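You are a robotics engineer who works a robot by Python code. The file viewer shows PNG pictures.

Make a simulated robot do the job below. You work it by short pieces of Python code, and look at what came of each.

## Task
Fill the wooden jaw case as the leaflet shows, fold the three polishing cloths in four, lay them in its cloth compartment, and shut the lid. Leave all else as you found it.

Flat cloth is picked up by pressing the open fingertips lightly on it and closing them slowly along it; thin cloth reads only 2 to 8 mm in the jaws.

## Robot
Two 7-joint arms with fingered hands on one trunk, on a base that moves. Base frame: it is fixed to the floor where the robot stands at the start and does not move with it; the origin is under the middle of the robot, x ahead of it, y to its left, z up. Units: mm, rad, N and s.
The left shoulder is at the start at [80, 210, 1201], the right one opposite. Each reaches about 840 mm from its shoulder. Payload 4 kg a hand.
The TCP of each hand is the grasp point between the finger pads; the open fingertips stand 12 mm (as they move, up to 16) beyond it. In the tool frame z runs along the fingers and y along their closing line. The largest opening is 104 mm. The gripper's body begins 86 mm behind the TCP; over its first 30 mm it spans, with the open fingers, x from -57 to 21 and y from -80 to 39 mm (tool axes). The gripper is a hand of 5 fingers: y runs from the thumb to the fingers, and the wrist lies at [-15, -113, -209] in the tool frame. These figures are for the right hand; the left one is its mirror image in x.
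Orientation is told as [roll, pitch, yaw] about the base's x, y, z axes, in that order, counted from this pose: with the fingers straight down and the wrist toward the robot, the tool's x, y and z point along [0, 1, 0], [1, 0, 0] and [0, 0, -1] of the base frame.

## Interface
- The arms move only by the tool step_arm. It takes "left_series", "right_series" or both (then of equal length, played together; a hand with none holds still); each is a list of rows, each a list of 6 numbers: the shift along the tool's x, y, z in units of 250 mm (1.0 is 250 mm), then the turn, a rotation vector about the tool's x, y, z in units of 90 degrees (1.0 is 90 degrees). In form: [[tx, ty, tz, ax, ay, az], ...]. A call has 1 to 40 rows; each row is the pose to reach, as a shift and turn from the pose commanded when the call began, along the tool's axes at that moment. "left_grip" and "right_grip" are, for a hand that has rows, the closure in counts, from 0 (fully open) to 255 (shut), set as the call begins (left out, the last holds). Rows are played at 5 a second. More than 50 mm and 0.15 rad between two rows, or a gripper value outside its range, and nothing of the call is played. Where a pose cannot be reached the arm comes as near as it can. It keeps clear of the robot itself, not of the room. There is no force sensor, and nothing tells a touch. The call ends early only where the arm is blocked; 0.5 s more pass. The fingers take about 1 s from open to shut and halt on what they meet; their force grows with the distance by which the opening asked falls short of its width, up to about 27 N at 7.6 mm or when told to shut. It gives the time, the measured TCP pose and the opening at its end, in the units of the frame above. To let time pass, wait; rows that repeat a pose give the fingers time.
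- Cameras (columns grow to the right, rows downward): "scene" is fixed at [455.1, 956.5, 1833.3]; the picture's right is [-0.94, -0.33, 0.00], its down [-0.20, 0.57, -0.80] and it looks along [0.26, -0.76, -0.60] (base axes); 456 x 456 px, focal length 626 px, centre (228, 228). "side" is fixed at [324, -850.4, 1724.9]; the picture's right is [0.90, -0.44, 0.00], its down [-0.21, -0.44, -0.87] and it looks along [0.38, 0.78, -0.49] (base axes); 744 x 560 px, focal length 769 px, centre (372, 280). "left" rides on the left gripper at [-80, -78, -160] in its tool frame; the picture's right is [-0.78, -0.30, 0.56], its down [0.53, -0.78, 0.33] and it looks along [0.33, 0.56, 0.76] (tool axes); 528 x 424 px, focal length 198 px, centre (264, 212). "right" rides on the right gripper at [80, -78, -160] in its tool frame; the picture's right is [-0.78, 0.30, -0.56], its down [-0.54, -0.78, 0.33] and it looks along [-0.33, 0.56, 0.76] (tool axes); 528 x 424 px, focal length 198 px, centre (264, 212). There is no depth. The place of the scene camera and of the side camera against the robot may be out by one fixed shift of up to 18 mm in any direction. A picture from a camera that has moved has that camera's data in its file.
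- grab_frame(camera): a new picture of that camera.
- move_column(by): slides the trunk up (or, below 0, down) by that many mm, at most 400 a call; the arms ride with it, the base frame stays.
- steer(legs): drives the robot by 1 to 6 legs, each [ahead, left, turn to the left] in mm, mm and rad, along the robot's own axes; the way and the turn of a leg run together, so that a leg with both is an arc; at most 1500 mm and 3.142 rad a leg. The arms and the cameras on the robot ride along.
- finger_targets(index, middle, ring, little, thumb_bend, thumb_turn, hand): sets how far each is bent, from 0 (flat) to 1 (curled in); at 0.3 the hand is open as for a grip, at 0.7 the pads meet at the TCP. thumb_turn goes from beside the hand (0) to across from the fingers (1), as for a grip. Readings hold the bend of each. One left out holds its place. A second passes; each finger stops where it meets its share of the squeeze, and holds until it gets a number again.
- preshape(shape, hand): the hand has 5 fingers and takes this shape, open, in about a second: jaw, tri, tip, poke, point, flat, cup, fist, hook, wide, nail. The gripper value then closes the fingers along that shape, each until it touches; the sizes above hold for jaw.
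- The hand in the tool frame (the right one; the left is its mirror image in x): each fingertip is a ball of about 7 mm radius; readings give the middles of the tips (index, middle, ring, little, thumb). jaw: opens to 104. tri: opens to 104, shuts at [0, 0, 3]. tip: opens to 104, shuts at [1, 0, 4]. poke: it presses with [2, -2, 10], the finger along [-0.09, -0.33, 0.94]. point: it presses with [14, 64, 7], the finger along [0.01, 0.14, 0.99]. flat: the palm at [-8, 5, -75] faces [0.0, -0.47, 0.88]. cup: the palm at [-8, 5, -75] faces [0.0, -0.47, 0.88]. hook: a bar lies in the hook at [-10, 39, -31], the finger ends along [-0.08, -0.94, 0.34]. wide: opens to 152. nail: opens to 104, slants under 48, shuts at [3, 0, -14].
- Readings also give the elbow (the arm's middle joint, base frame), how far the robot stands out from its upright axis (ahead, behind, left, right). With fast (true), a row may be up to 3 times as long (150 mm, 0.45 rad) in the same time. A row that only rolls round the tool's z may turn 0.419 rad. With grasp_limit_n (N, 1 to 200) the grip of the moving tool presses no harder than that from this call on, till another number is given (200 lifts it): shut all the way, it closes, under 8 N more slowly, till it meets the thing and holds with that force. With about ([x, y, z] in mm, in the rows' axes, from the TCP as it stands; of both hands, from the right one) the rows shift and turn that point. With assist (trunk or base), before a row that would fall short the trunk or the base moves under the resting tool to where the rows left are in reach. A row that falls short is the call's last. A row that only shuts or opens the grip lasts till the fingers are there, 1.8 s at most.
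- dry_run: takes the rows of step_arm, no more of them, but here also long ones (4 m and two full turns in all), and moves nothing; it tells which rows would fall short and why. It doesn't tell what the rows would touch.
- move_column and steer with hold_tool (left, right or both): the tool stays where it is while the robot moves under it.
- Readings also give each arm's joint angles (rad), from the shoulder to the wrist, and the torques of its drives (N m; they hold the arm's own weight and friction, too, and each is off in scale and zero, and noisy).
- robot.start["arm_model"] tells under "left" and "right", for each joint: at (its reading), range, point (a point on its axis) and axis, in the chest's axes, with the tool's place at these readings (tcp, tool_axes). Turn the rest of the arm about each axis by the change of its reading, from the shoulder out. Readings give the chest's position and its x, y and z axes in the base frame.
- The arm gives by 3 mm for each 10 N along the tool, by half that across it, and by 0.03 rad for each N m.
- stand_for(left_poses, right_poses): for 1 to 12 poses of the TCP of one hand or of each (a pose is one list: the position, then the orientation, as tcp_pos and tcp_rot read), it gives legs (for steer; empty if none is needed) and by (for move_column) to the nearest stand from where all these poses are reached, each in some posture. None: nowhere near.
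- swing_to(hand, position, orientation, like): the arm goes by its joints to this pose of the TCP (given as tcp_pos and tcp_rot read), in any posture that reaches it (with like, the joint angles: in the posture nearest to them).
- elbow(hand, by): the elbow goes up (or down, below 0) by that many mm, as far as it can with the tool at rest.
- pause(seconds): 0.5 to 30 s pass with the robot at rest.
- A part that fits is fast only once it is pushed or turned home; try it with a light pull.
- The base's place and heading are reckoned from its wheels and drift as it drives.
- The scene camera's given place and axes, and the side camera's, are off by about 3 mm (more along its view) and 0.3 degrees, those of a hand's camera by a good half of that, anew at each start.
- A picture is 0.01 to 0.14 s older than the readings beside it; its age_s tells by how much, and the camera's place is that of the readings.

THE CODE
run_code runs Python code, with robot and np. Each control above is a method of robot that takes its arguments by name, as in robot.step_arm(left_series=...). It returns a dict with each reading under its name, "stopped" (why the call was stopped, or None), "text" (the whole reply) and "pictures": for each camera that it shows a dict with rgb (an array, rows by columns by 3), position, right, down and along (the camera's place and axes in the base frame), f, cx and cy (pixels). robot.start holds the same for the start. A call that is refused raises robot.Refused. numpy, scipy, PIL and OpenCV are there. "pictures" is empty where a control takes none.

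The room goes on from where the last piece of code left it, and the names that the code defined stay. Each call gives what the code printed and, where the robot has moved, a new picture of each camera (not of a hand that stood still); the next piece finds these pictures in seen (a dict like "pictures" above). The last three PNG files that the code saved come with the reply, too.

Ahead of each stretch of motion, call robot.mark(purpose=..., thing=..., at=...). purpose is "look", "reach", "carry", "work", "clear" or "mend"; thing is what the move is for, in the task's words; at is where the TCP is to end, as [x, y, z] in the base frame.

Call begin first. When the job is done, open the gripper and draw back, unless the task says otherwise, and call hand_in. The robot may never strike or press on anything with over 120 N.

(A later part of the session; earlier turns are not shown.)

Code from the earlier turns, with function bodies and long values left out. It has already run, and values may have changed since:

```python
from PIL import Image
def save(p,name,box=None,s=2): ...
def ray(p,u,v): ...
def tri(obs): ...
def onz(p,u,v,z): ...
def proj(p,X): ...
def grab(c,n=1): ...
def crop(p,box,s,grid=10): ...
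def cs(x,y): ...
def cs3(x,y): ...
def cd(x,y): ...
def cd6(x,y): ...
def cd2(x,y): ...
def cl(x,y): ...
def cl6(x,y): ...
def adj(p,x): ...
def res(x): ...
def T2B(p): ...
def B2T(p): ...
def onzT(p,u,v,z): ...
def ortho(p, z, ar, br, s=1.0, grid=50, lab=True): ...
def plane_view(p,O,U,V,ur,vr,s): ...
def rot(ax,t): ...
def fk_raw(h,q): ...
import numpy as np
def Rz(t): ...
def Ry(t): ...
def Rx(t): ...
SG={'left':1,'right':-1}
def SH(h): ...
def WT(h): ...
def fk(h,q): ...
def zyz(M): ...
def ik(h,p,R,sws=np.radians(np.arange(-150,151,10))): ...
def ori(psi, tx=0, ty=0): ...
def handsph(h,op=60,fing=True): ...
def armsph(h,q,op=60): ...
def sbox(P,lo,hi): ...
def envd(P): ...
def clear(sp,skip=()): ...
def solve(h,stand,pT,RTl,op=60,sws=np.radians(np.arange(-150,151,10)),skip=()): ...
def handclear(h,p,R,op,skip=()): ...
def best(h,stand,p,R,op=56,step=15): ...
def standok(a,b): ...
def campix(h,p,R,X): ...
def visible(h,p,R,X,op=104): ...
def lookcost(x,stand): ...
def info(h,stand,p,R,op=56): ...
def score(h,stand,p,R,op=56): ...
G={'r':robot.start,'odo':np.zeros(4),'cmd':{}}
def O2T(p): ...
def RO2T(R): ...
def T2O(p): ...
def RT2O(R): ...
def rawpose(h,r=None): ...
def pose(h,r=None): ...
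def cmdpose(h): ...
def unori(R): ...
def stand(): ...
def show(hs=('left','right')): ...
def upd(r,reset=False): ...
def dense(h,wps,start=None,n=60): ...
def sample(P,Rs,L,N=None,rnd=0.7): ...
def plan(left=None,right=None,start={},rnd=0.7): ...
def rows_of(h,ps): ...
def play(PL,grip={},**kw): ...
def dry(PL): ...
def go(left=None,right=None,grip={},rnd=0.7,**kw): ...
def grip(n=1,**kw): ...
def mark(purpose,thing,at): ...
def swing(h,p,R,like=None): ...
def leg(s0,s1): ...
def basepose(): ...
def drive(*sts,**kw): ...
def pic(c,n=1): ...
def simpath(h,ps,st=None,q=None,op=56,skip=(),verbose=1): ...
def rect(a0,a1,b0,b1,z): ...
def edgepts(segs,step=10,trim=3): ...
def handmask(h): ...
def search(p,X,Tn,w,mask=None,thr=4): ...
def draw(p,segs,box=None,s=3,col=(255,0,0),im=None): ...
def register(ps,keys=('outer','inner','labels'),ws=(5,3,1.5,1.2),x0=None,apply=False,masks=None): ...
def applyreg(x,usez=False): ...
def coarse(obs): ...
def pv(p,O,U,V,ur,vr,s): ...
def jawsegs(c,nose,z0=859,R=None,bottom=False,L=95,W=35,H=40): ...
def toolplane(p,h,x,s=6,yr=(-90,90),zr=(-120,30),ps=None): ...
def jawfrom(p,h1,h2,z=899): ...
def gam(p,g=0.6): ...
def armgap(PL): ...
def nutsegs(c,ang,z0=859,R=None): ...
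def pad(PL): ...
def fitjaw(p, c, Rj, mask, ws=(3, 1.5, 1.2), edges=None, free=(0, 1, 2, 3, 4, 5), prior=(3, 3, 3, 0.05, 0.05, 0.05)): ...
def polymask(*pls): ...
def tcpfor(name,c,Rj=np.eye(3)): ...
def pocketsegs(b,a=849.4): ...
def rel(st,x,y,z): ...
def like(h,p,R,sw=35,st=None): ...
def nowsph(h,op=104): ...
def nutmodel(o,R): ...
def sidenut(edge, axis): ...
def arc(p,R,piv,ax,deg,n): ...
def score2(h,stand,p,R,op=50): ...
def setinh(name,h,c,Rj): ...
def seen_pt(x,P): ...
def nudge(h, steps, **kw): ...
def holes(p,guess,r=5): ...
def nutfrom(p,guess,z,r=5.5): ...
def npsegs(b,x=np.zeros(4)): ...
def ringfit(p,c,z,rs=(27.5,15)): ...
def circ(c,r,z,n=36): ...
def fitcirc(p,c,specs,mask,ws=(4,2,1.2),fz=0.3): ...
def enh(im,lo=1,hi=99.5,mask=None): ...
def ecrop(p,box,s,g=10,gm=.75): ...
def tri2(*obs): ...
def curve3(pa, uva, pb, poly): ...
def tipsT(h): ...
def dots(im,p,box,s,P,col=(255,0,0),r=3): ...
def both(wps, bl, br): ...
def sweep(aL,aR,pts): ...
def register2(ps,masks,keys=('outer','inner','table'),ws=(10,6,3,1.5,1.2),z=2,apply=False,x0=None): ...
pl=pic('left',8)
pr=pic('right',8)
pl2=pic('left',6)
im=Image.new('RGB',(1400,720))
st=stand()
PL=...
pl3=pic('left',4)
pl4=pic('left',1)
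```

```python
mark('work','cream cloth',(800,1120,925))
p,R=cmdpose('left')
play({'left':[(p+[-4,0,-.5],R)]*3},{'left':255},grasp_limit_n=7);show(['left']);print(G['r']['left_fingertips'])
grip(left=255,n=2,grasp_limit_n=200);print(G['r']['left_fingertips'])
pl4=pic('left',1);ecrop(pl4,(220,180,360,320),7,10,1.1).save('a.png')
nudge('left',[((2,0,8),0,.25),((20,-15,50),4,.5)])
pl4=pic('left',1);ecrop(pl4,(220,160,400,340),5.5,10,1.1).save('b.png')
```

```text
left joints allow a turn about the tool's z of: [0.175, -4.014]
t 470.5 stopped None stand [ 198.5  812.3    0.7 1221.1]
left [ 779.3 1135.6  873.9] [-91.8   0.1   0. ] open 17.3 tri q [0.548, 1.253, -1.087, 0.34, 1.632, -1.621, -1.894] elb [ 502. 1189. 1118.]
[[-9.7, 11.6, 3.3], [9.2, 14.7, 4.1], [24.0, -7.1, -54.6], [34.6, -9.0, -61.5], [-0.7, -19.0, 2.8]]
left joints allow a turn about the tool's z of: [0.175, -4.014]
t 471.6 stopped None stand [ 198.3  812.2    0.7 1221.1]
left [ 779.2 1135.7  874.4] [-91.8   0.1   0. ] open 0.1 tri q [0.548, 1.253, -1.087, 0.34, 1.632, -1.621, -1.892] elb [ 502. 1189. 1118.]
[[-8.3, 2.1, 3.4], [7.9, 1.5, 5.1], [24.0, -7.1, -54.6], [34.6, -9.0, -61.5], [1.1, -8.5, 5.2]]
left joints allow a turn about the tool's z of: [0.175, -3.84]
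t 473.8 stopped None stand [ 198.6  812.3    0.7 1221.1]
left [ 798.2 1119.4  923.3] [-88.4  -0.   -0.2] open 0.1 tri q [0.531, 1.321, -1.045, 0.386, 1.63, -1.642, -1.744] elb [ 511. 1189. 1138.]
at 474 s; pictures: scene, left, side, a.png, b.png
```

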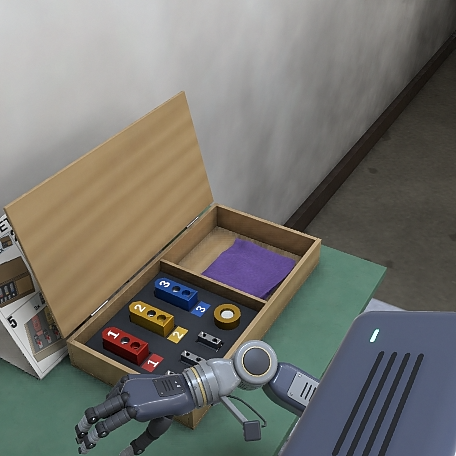

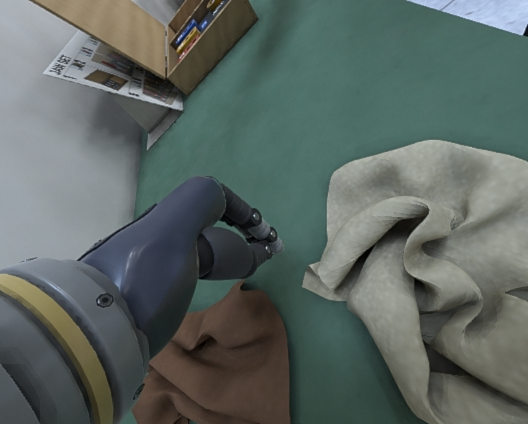

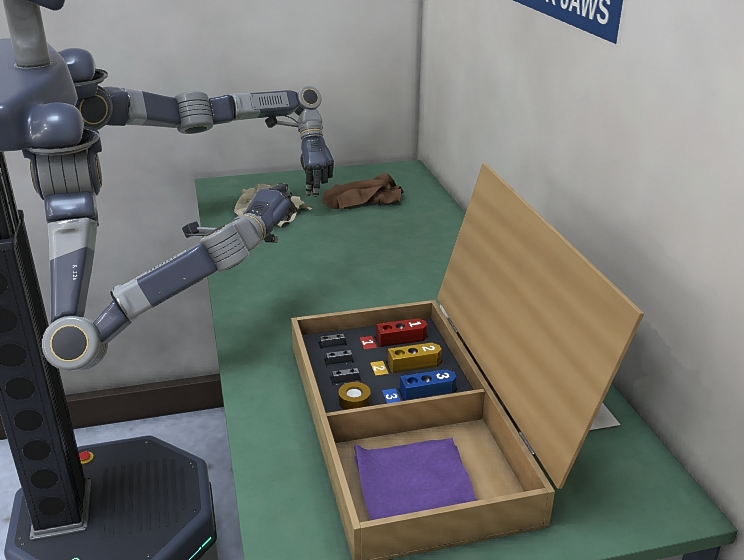

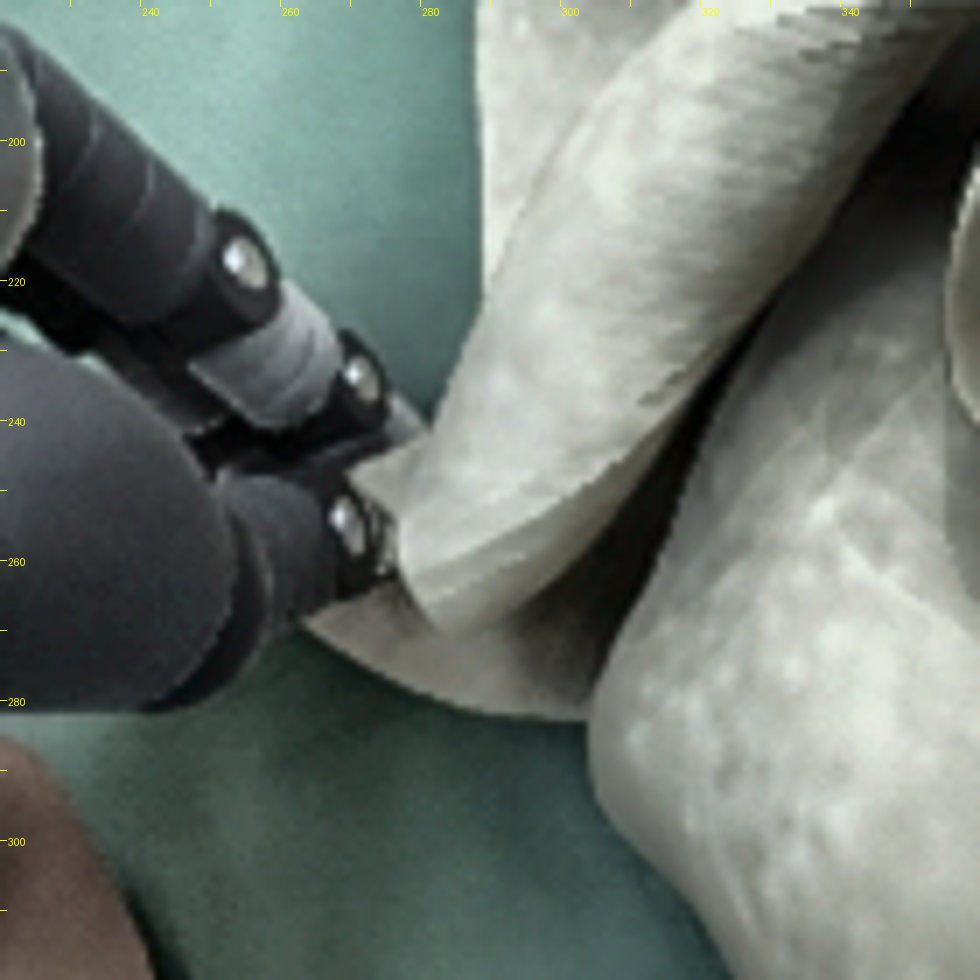

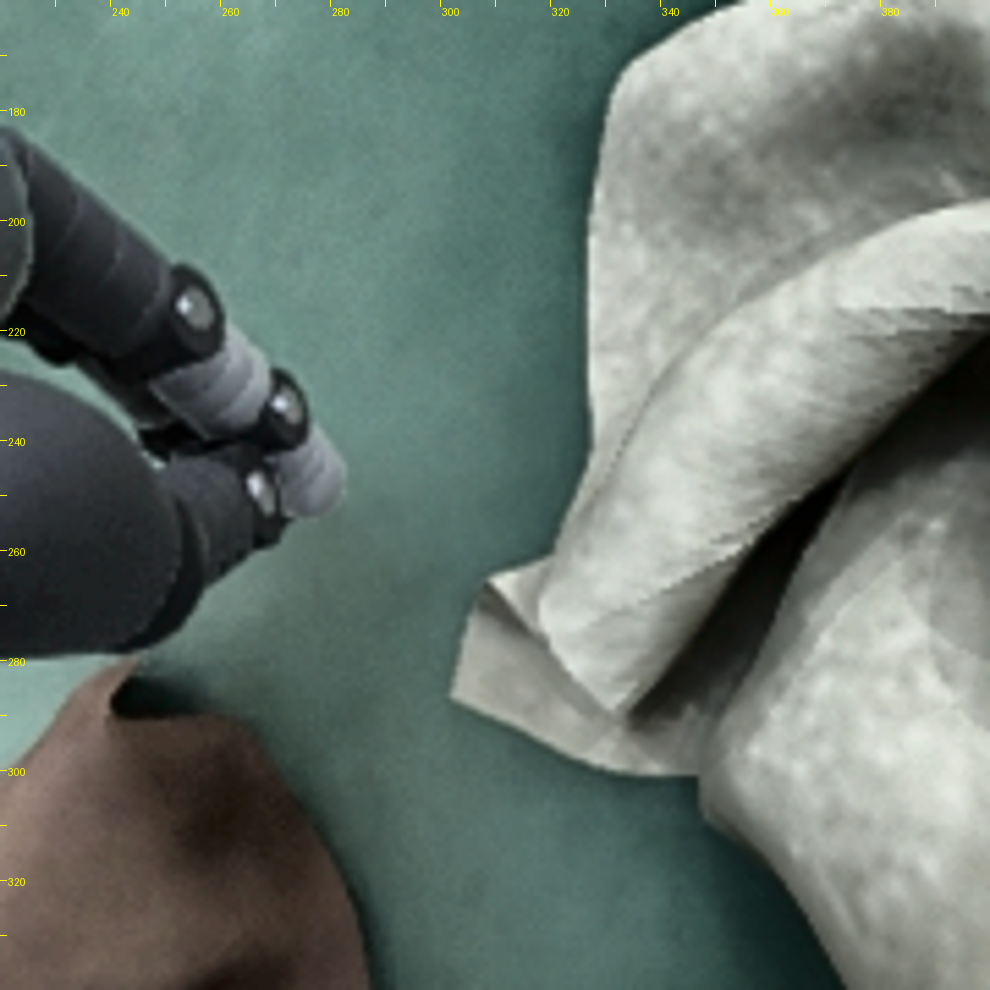

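```python
pl4=pic('left',4)
for u,v,z in[(302,287,862),(308,265,872),(308,265,862),(328,299,862),(346,301,862),(320,261,872),(332,289,890),(318,271,895)]:print((u,v),onzT(pl4,u,v,z))
ortho(gam(pl4,1.1),863,(720,830),(1090,1200),9,10).save('a.png')
pd4=pic('side',4);ecrop(pd4,(285,185,330,225),20,5,1.1).save('b.png')
pr4=pic('right',4);ecrop(pr4,(115,180,175,230),16,5,1.1).save('c.png')
```

```text
(302, 287) [ 804.6 1151.9  862. ]
(308, 265) [ 785.  1135.6  872. ]
(308, 265) [ 788.2 1132.8  862. ]
(328, 299) [ 782.4 1172.6  862. ]
(346, 301) [ 766.6 1180.   862. ]
(320, 261) [ 770.9 1137.3  872. ]
(332, 289) [ 767.1 1169.1  890. ]
(318, 271) [ 770.8 1151.1  895. ]
at 476 s; pictures: a.png, b.png, c.png
```

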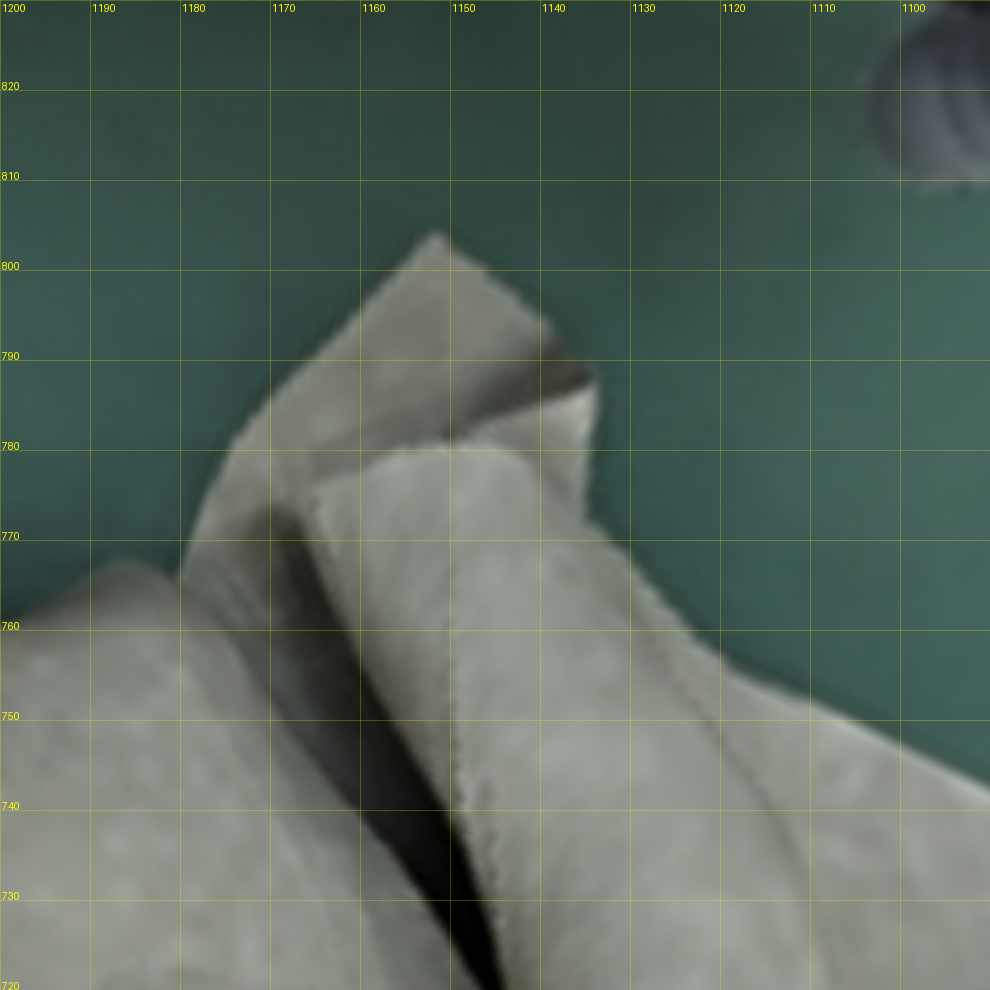

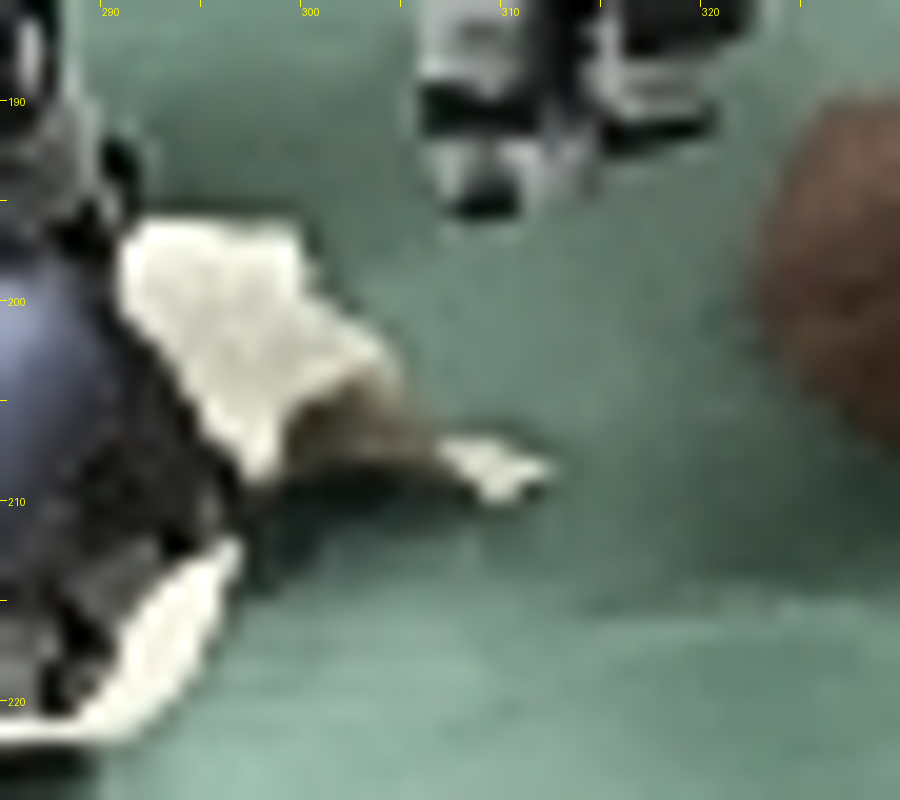

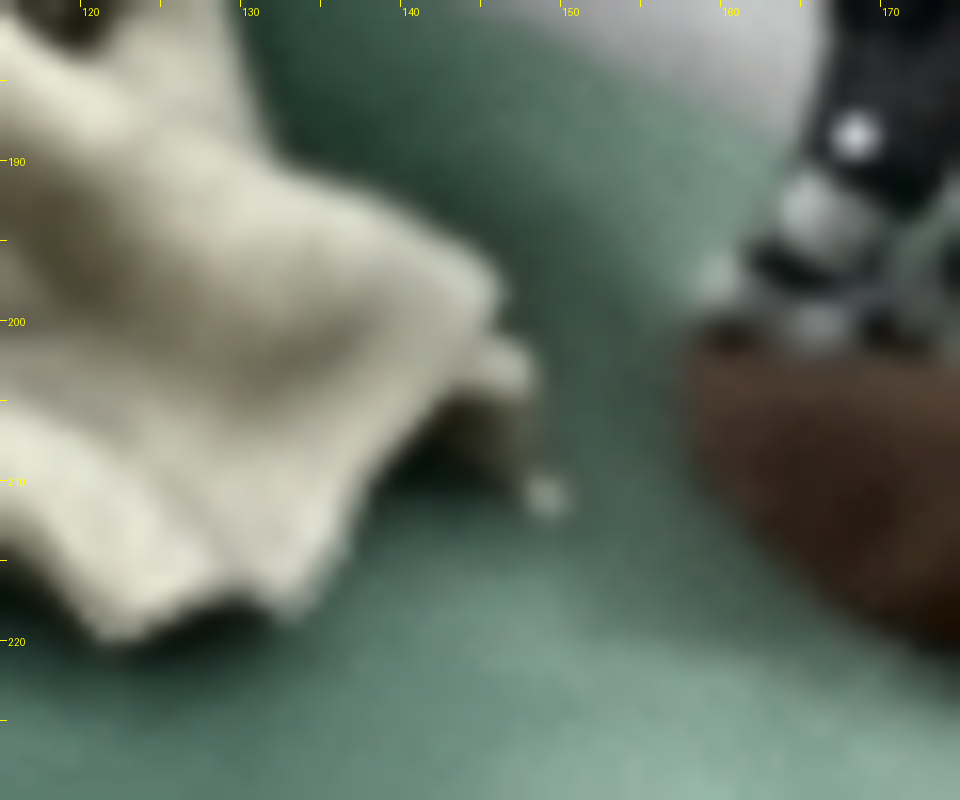

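```python
import inspect, time
show()
```

```text
t 473.8 stopped None stand [ 198.6  812.3    0.7 1221.1]
left [ 798.2 1119.4  923.3] [-88.4  -0.   -0.2] open 0.1 tri q [0.531, 1.321, -1.045, 0.386, 1.63, -1.642, -1.744] elb [ 511. 1189. 1138.]
right [ 655.5  690.2 1050.1] [ 54.9 -50.   -0.1] open 63.8 tri q [1.546, 0.618, -1.456, 1.951, 1.827, -0.874, -1.03] elb [262. 431. 975.]
at 476 s; pictures: none, as the robot has not moved
```

```python
ps=pic('side',3);pl=pic('left',3);pr=pic('right',3)
Image.fromarray(ps['rgb']).resize((1488,1120),Image.BICUBIC).save('a.png')
Image.fromarray(gam(pl,.75)['rgb']).resize((1584,1272),Image.BICUBIC).save('b.png')
ortho(pl,862,(700,900),(1060,1260),5,20).save('c.png')
print(tipsT('left').round(0))
```

```text
[[ 790. 1119.  921.]
 [ 807. 1115.  918.]
 [ 823. 1127.  984.]
 [ 834. 1128.  988.]
 [ 799. 1118.  922.]]
at 476 s; pictures: a.png, b.png, c.png
```

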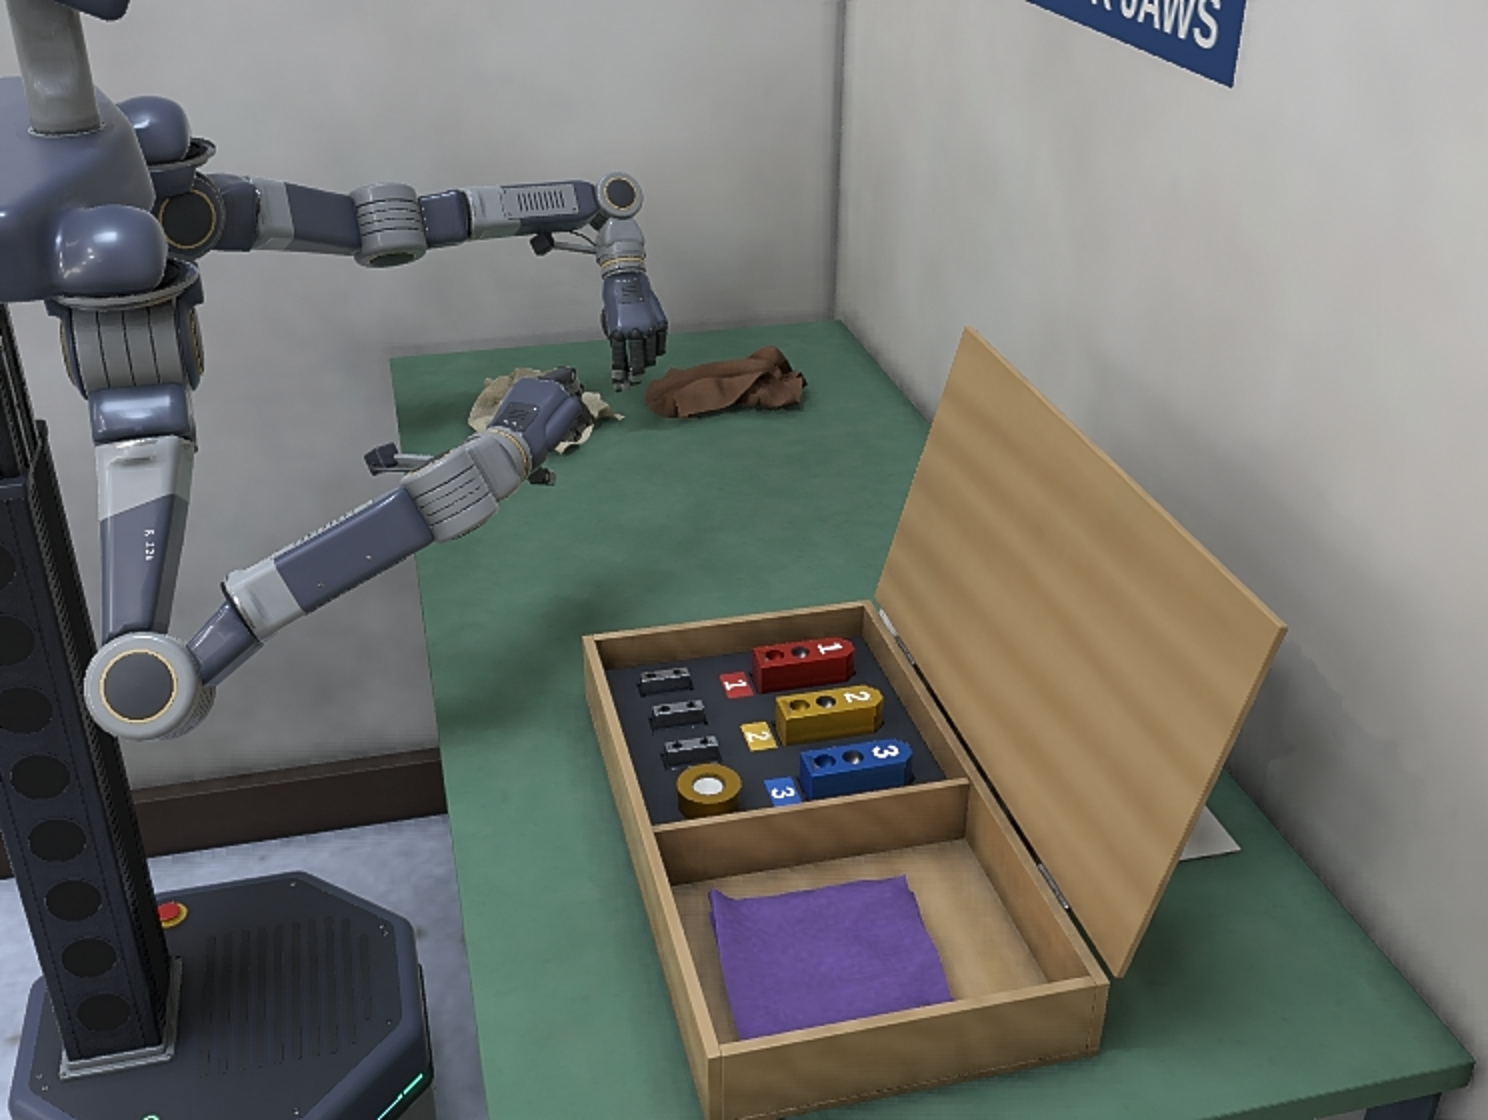

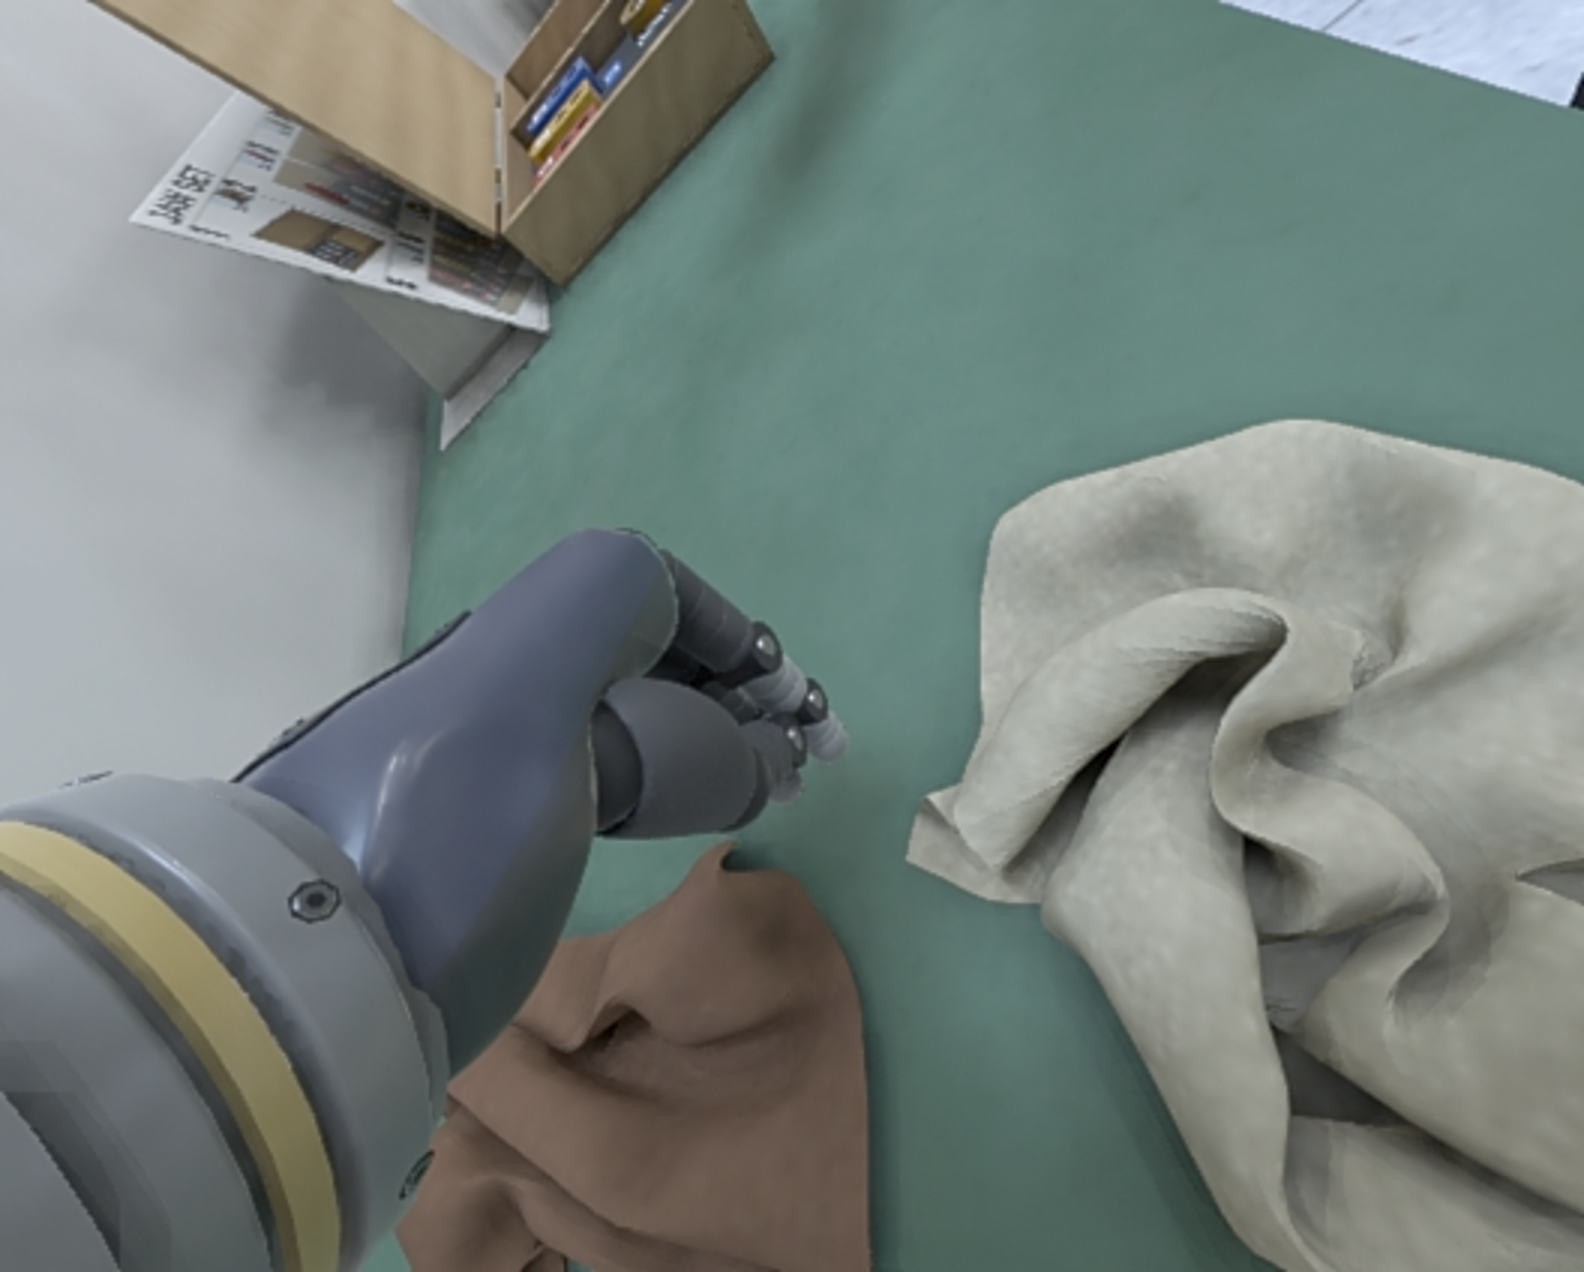

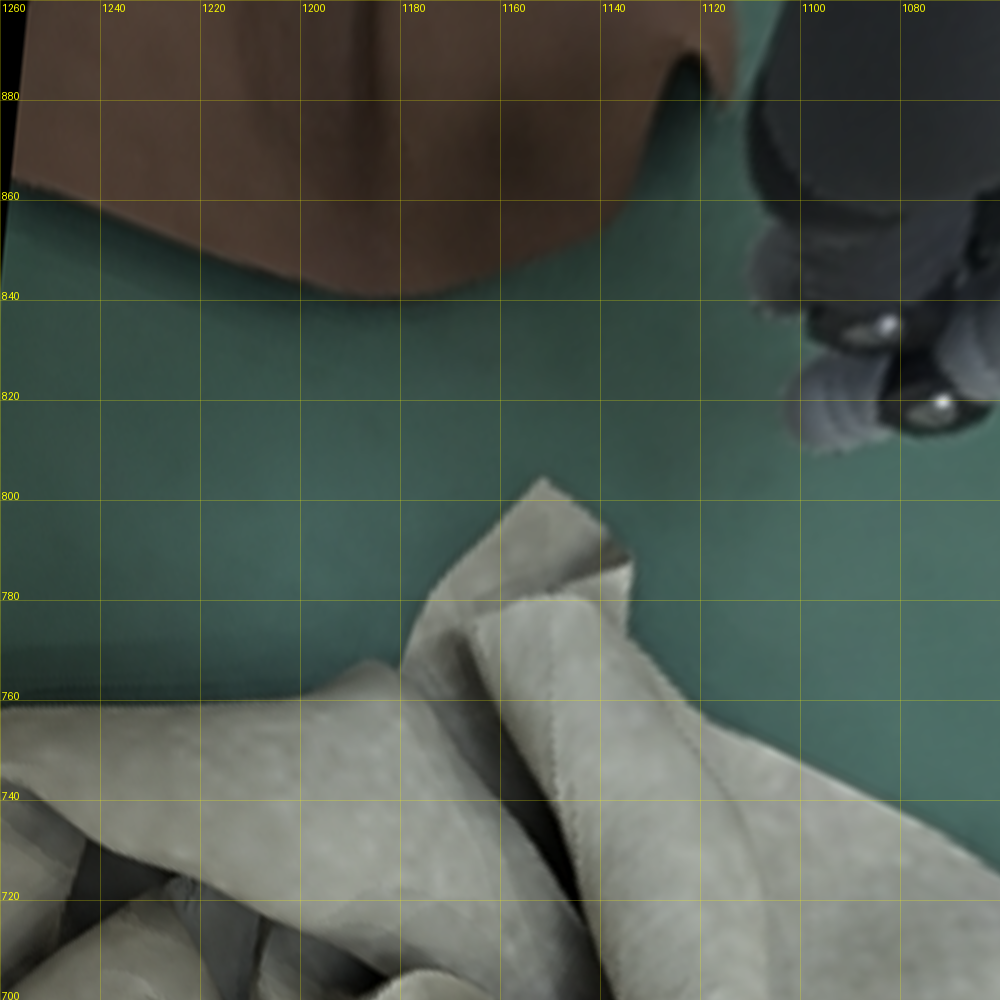

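```python
R=ori(-90,-3,7)
G['cmd'].pop('left',None)
PL=plan(left=[((786,1146,900),R,.4),((785,1146,871),R,.25)])
print(dry(PL)); simpath('left',PL['left'],op=36)
print(G['r']['left_fingertips'])
ecrop(ps,(220,160,340,240),10,10).save('a.png')
ecrop(pl,(280,230,380,330),10,10).save('b.png')
```

```text
['every row is in reach']
None
left rows 7 clear (0.7, 'table', 6, 6) margin (0.37, 6, 0) end sw 57 [ 0.65  1.2  -1.06  0.45  1.66 -1.55 -1.94]
[[-8.3, 0.4, 2.7], [9.0, 4.6, 4.9], [25.2, -6.8, -60.8], [35.9, -7.9, -65.3], [0.5, 1.0, 1.1]]
at 476 s; pictures: scene, side, a.png, b.png
```

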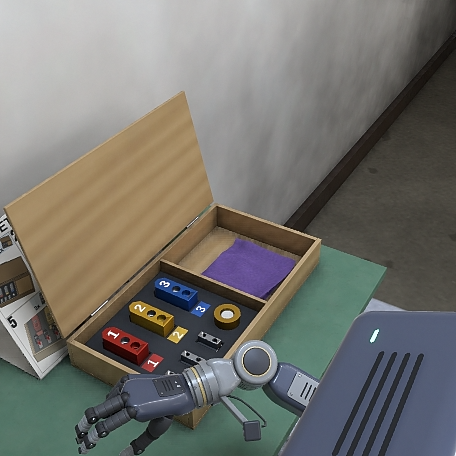

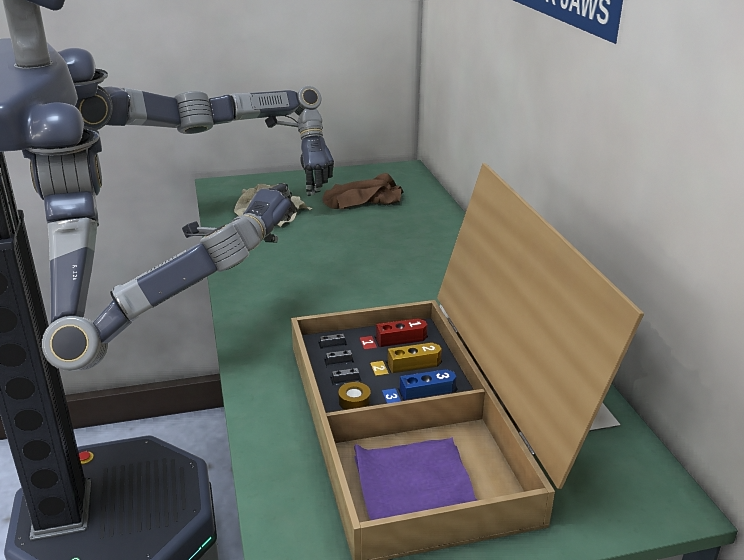

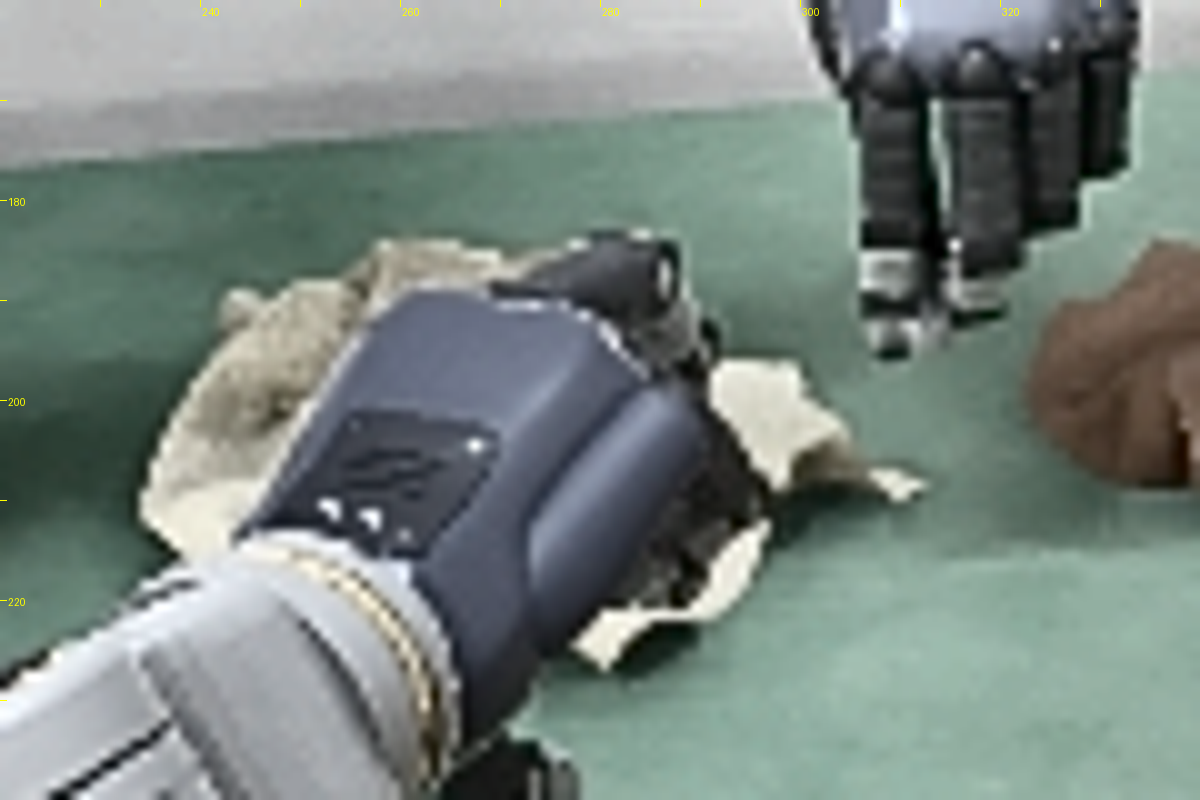

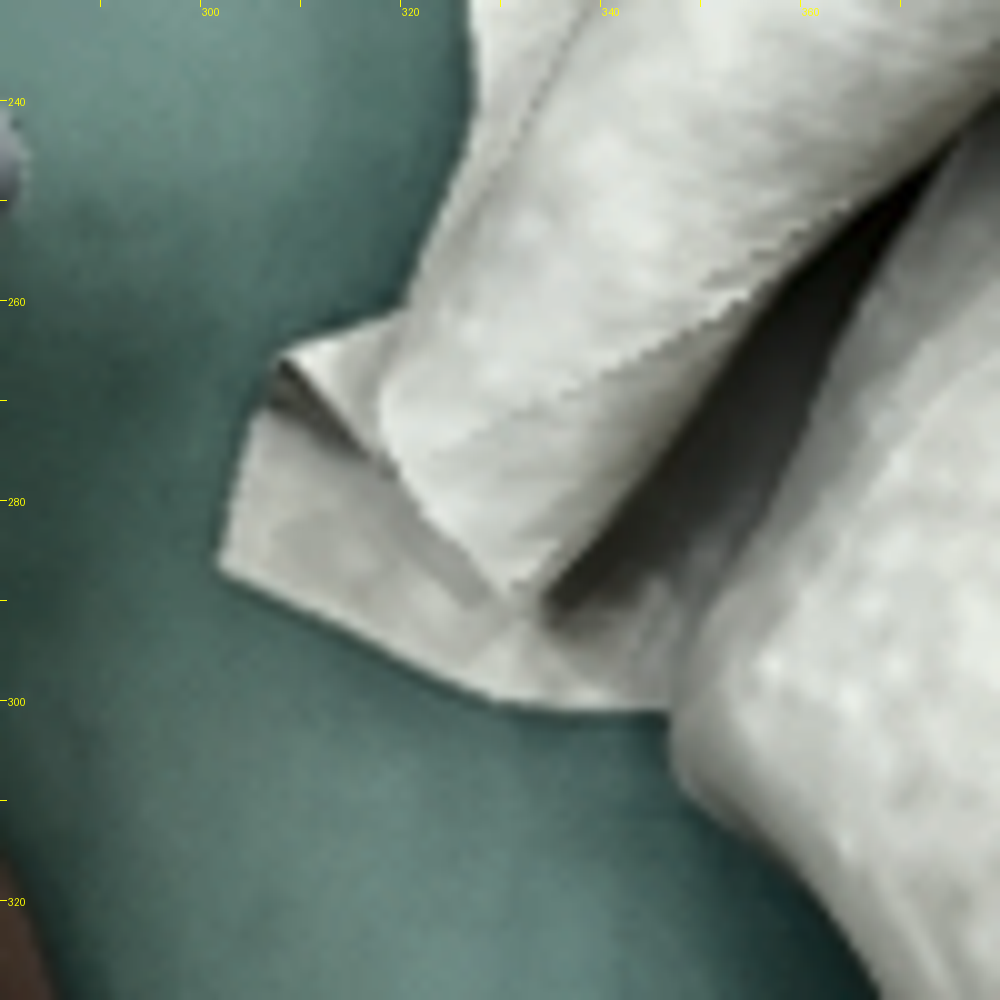

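```python
R=ori(-90,-3,6)
mark('reach','cream polishing cloth, corner',(785,1142,871))
G['cmd'].pop('left',None)
go(left=[((790,1138,905),R,.25),((786,1142,885),R,.2),((785,1142,870.5),R,.15)],grip={'left':168})
show();print(tipsT('left').round(1))
pl=pic('left',2);ps=pic('side',2)
ecrop(pl,(220,190,360,310),8,10).save('a.png')
ecrop(ps,(260,170,340,240),12,10).save('b.png')
```

```text
left joints allow a turn about the tool's z of: [0.175, -4.189]
t 478.4 stopped None stand [ 197.6  813.6    0.7 1221. ]
left [ 784.1 1142.6  872.7] [-89.7  -2.8   6.1] open 36.0 tri q [0.639, 1.21, -1.072, 0.44, 1.67, -1.553, -1.922] elb [ 482. 1205. 1106.]
t 478.4 stopped None stand [ 197.6  813.6    0.7 1221. ]
left [ 784.1 1142.6  872.7] [-89.7  -2.8   6.1] open 36.0 tri q [0.639, 1.21, -1.072, 0.44, 1.67, -1.553, -1.922] elb [ 482. 1205. 1106.]
right [ 654.8  688.8 1051.4] [ 54.8 -50.   -0.1] open 63.8 tri q [1.545, 0.62, -1.456, 1.95, 1.827, -0.874, -1.028] elb [262. 431. 975.]
[[ 776.4 1117.7  868.8]
 [ 794.  1117.6  871. ]
 [ 802.8 1152.7  929.8]
 [ 813.4 1155.1  937.3]
 [ 785.3 1168.6  868.4]]
at 478 s; pictures: scene, left, side, a.png, b.png
```

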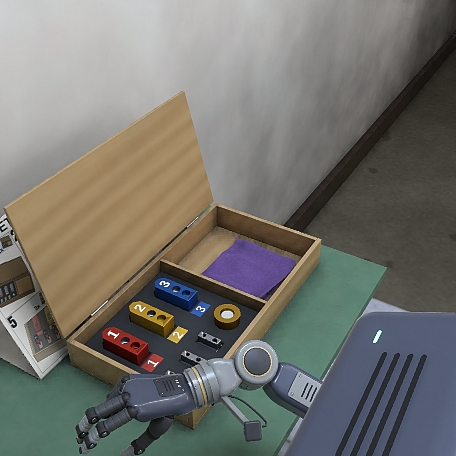

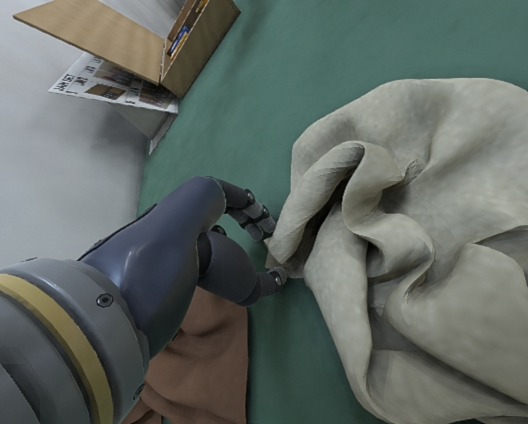

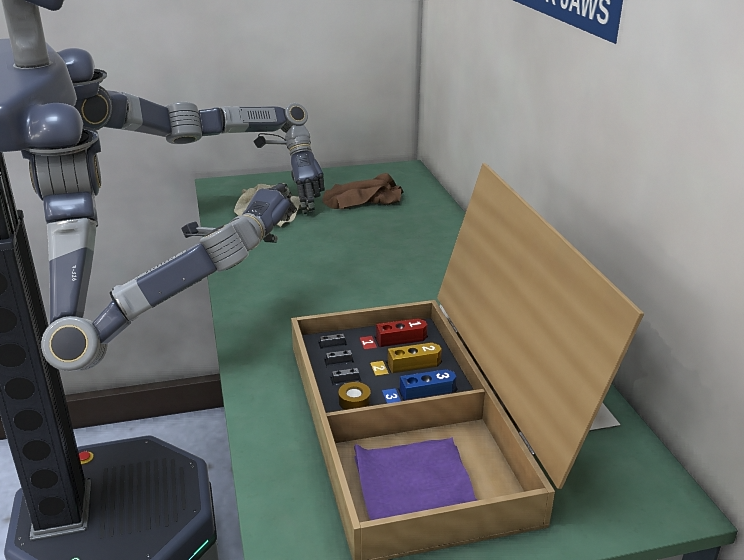

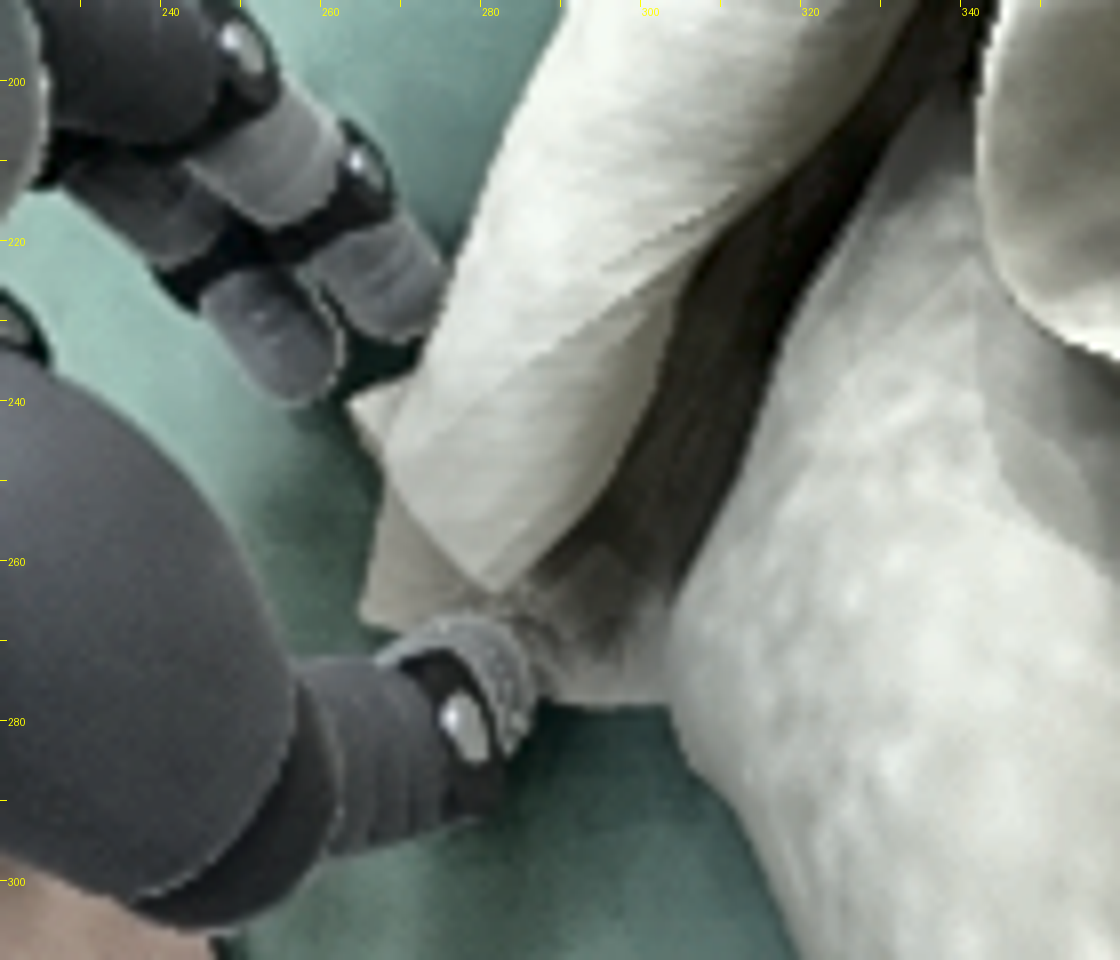

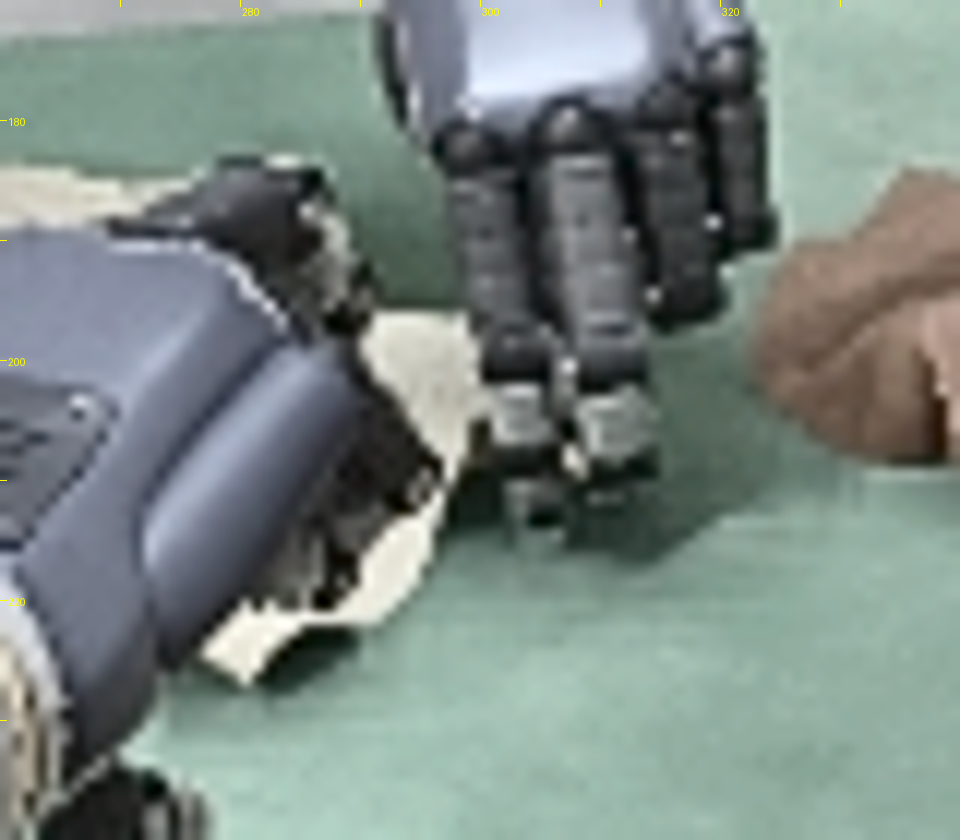

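```python
mark('reach','cream polishing cloth, corner',(785,1142,871))
grip(left=255,n=3,grasp_limit_n=7)
grip(left=255,n=2,grasp_limit_n=200)
print(tipsT('left').round(1))
pl=pic('left',2)
ecrop(pl,(220,190,360,310),8,10).save('a.png')
```

```text
left joints allow a turn about the tool's z of: [0.175, -4.189]
t 480.7 stopped None stand [ 197.4  813.7    0.7 1221.3]
left [ 784.3 1143.1  871.9] [-89.5  -2.7   6.5] open 3.8 tri q [0.644, 1.204, -1.072, 0.452, 1.669, -1.546, -1.922] elb [ 482. 1208. 1102.]
left joints allow a turn about the tool's z of: [0.175, -4.189]
t 481.7 stopped None stand [ 197.7  813.6    0.7 1221.4]
left [ 784.8 1142.7  870.7] [-89.6  -2.9   6.6] open 0.1 tri q [0.644, 1.203, -1.07, 0.449, 1.67, -1.548, -1.923] elb [ 481. 1205. 1104.]
[[ 777.5 1144.4  867.9]
 [ 794.  1150.9  871.7]
 [ 801.9 1151.7  938.4]
 [ 813.4 1153.2  944.4]
 [ 784.6 1152.7  869.6]]
at 482 s; pictures: scene, left, side, a.png
```

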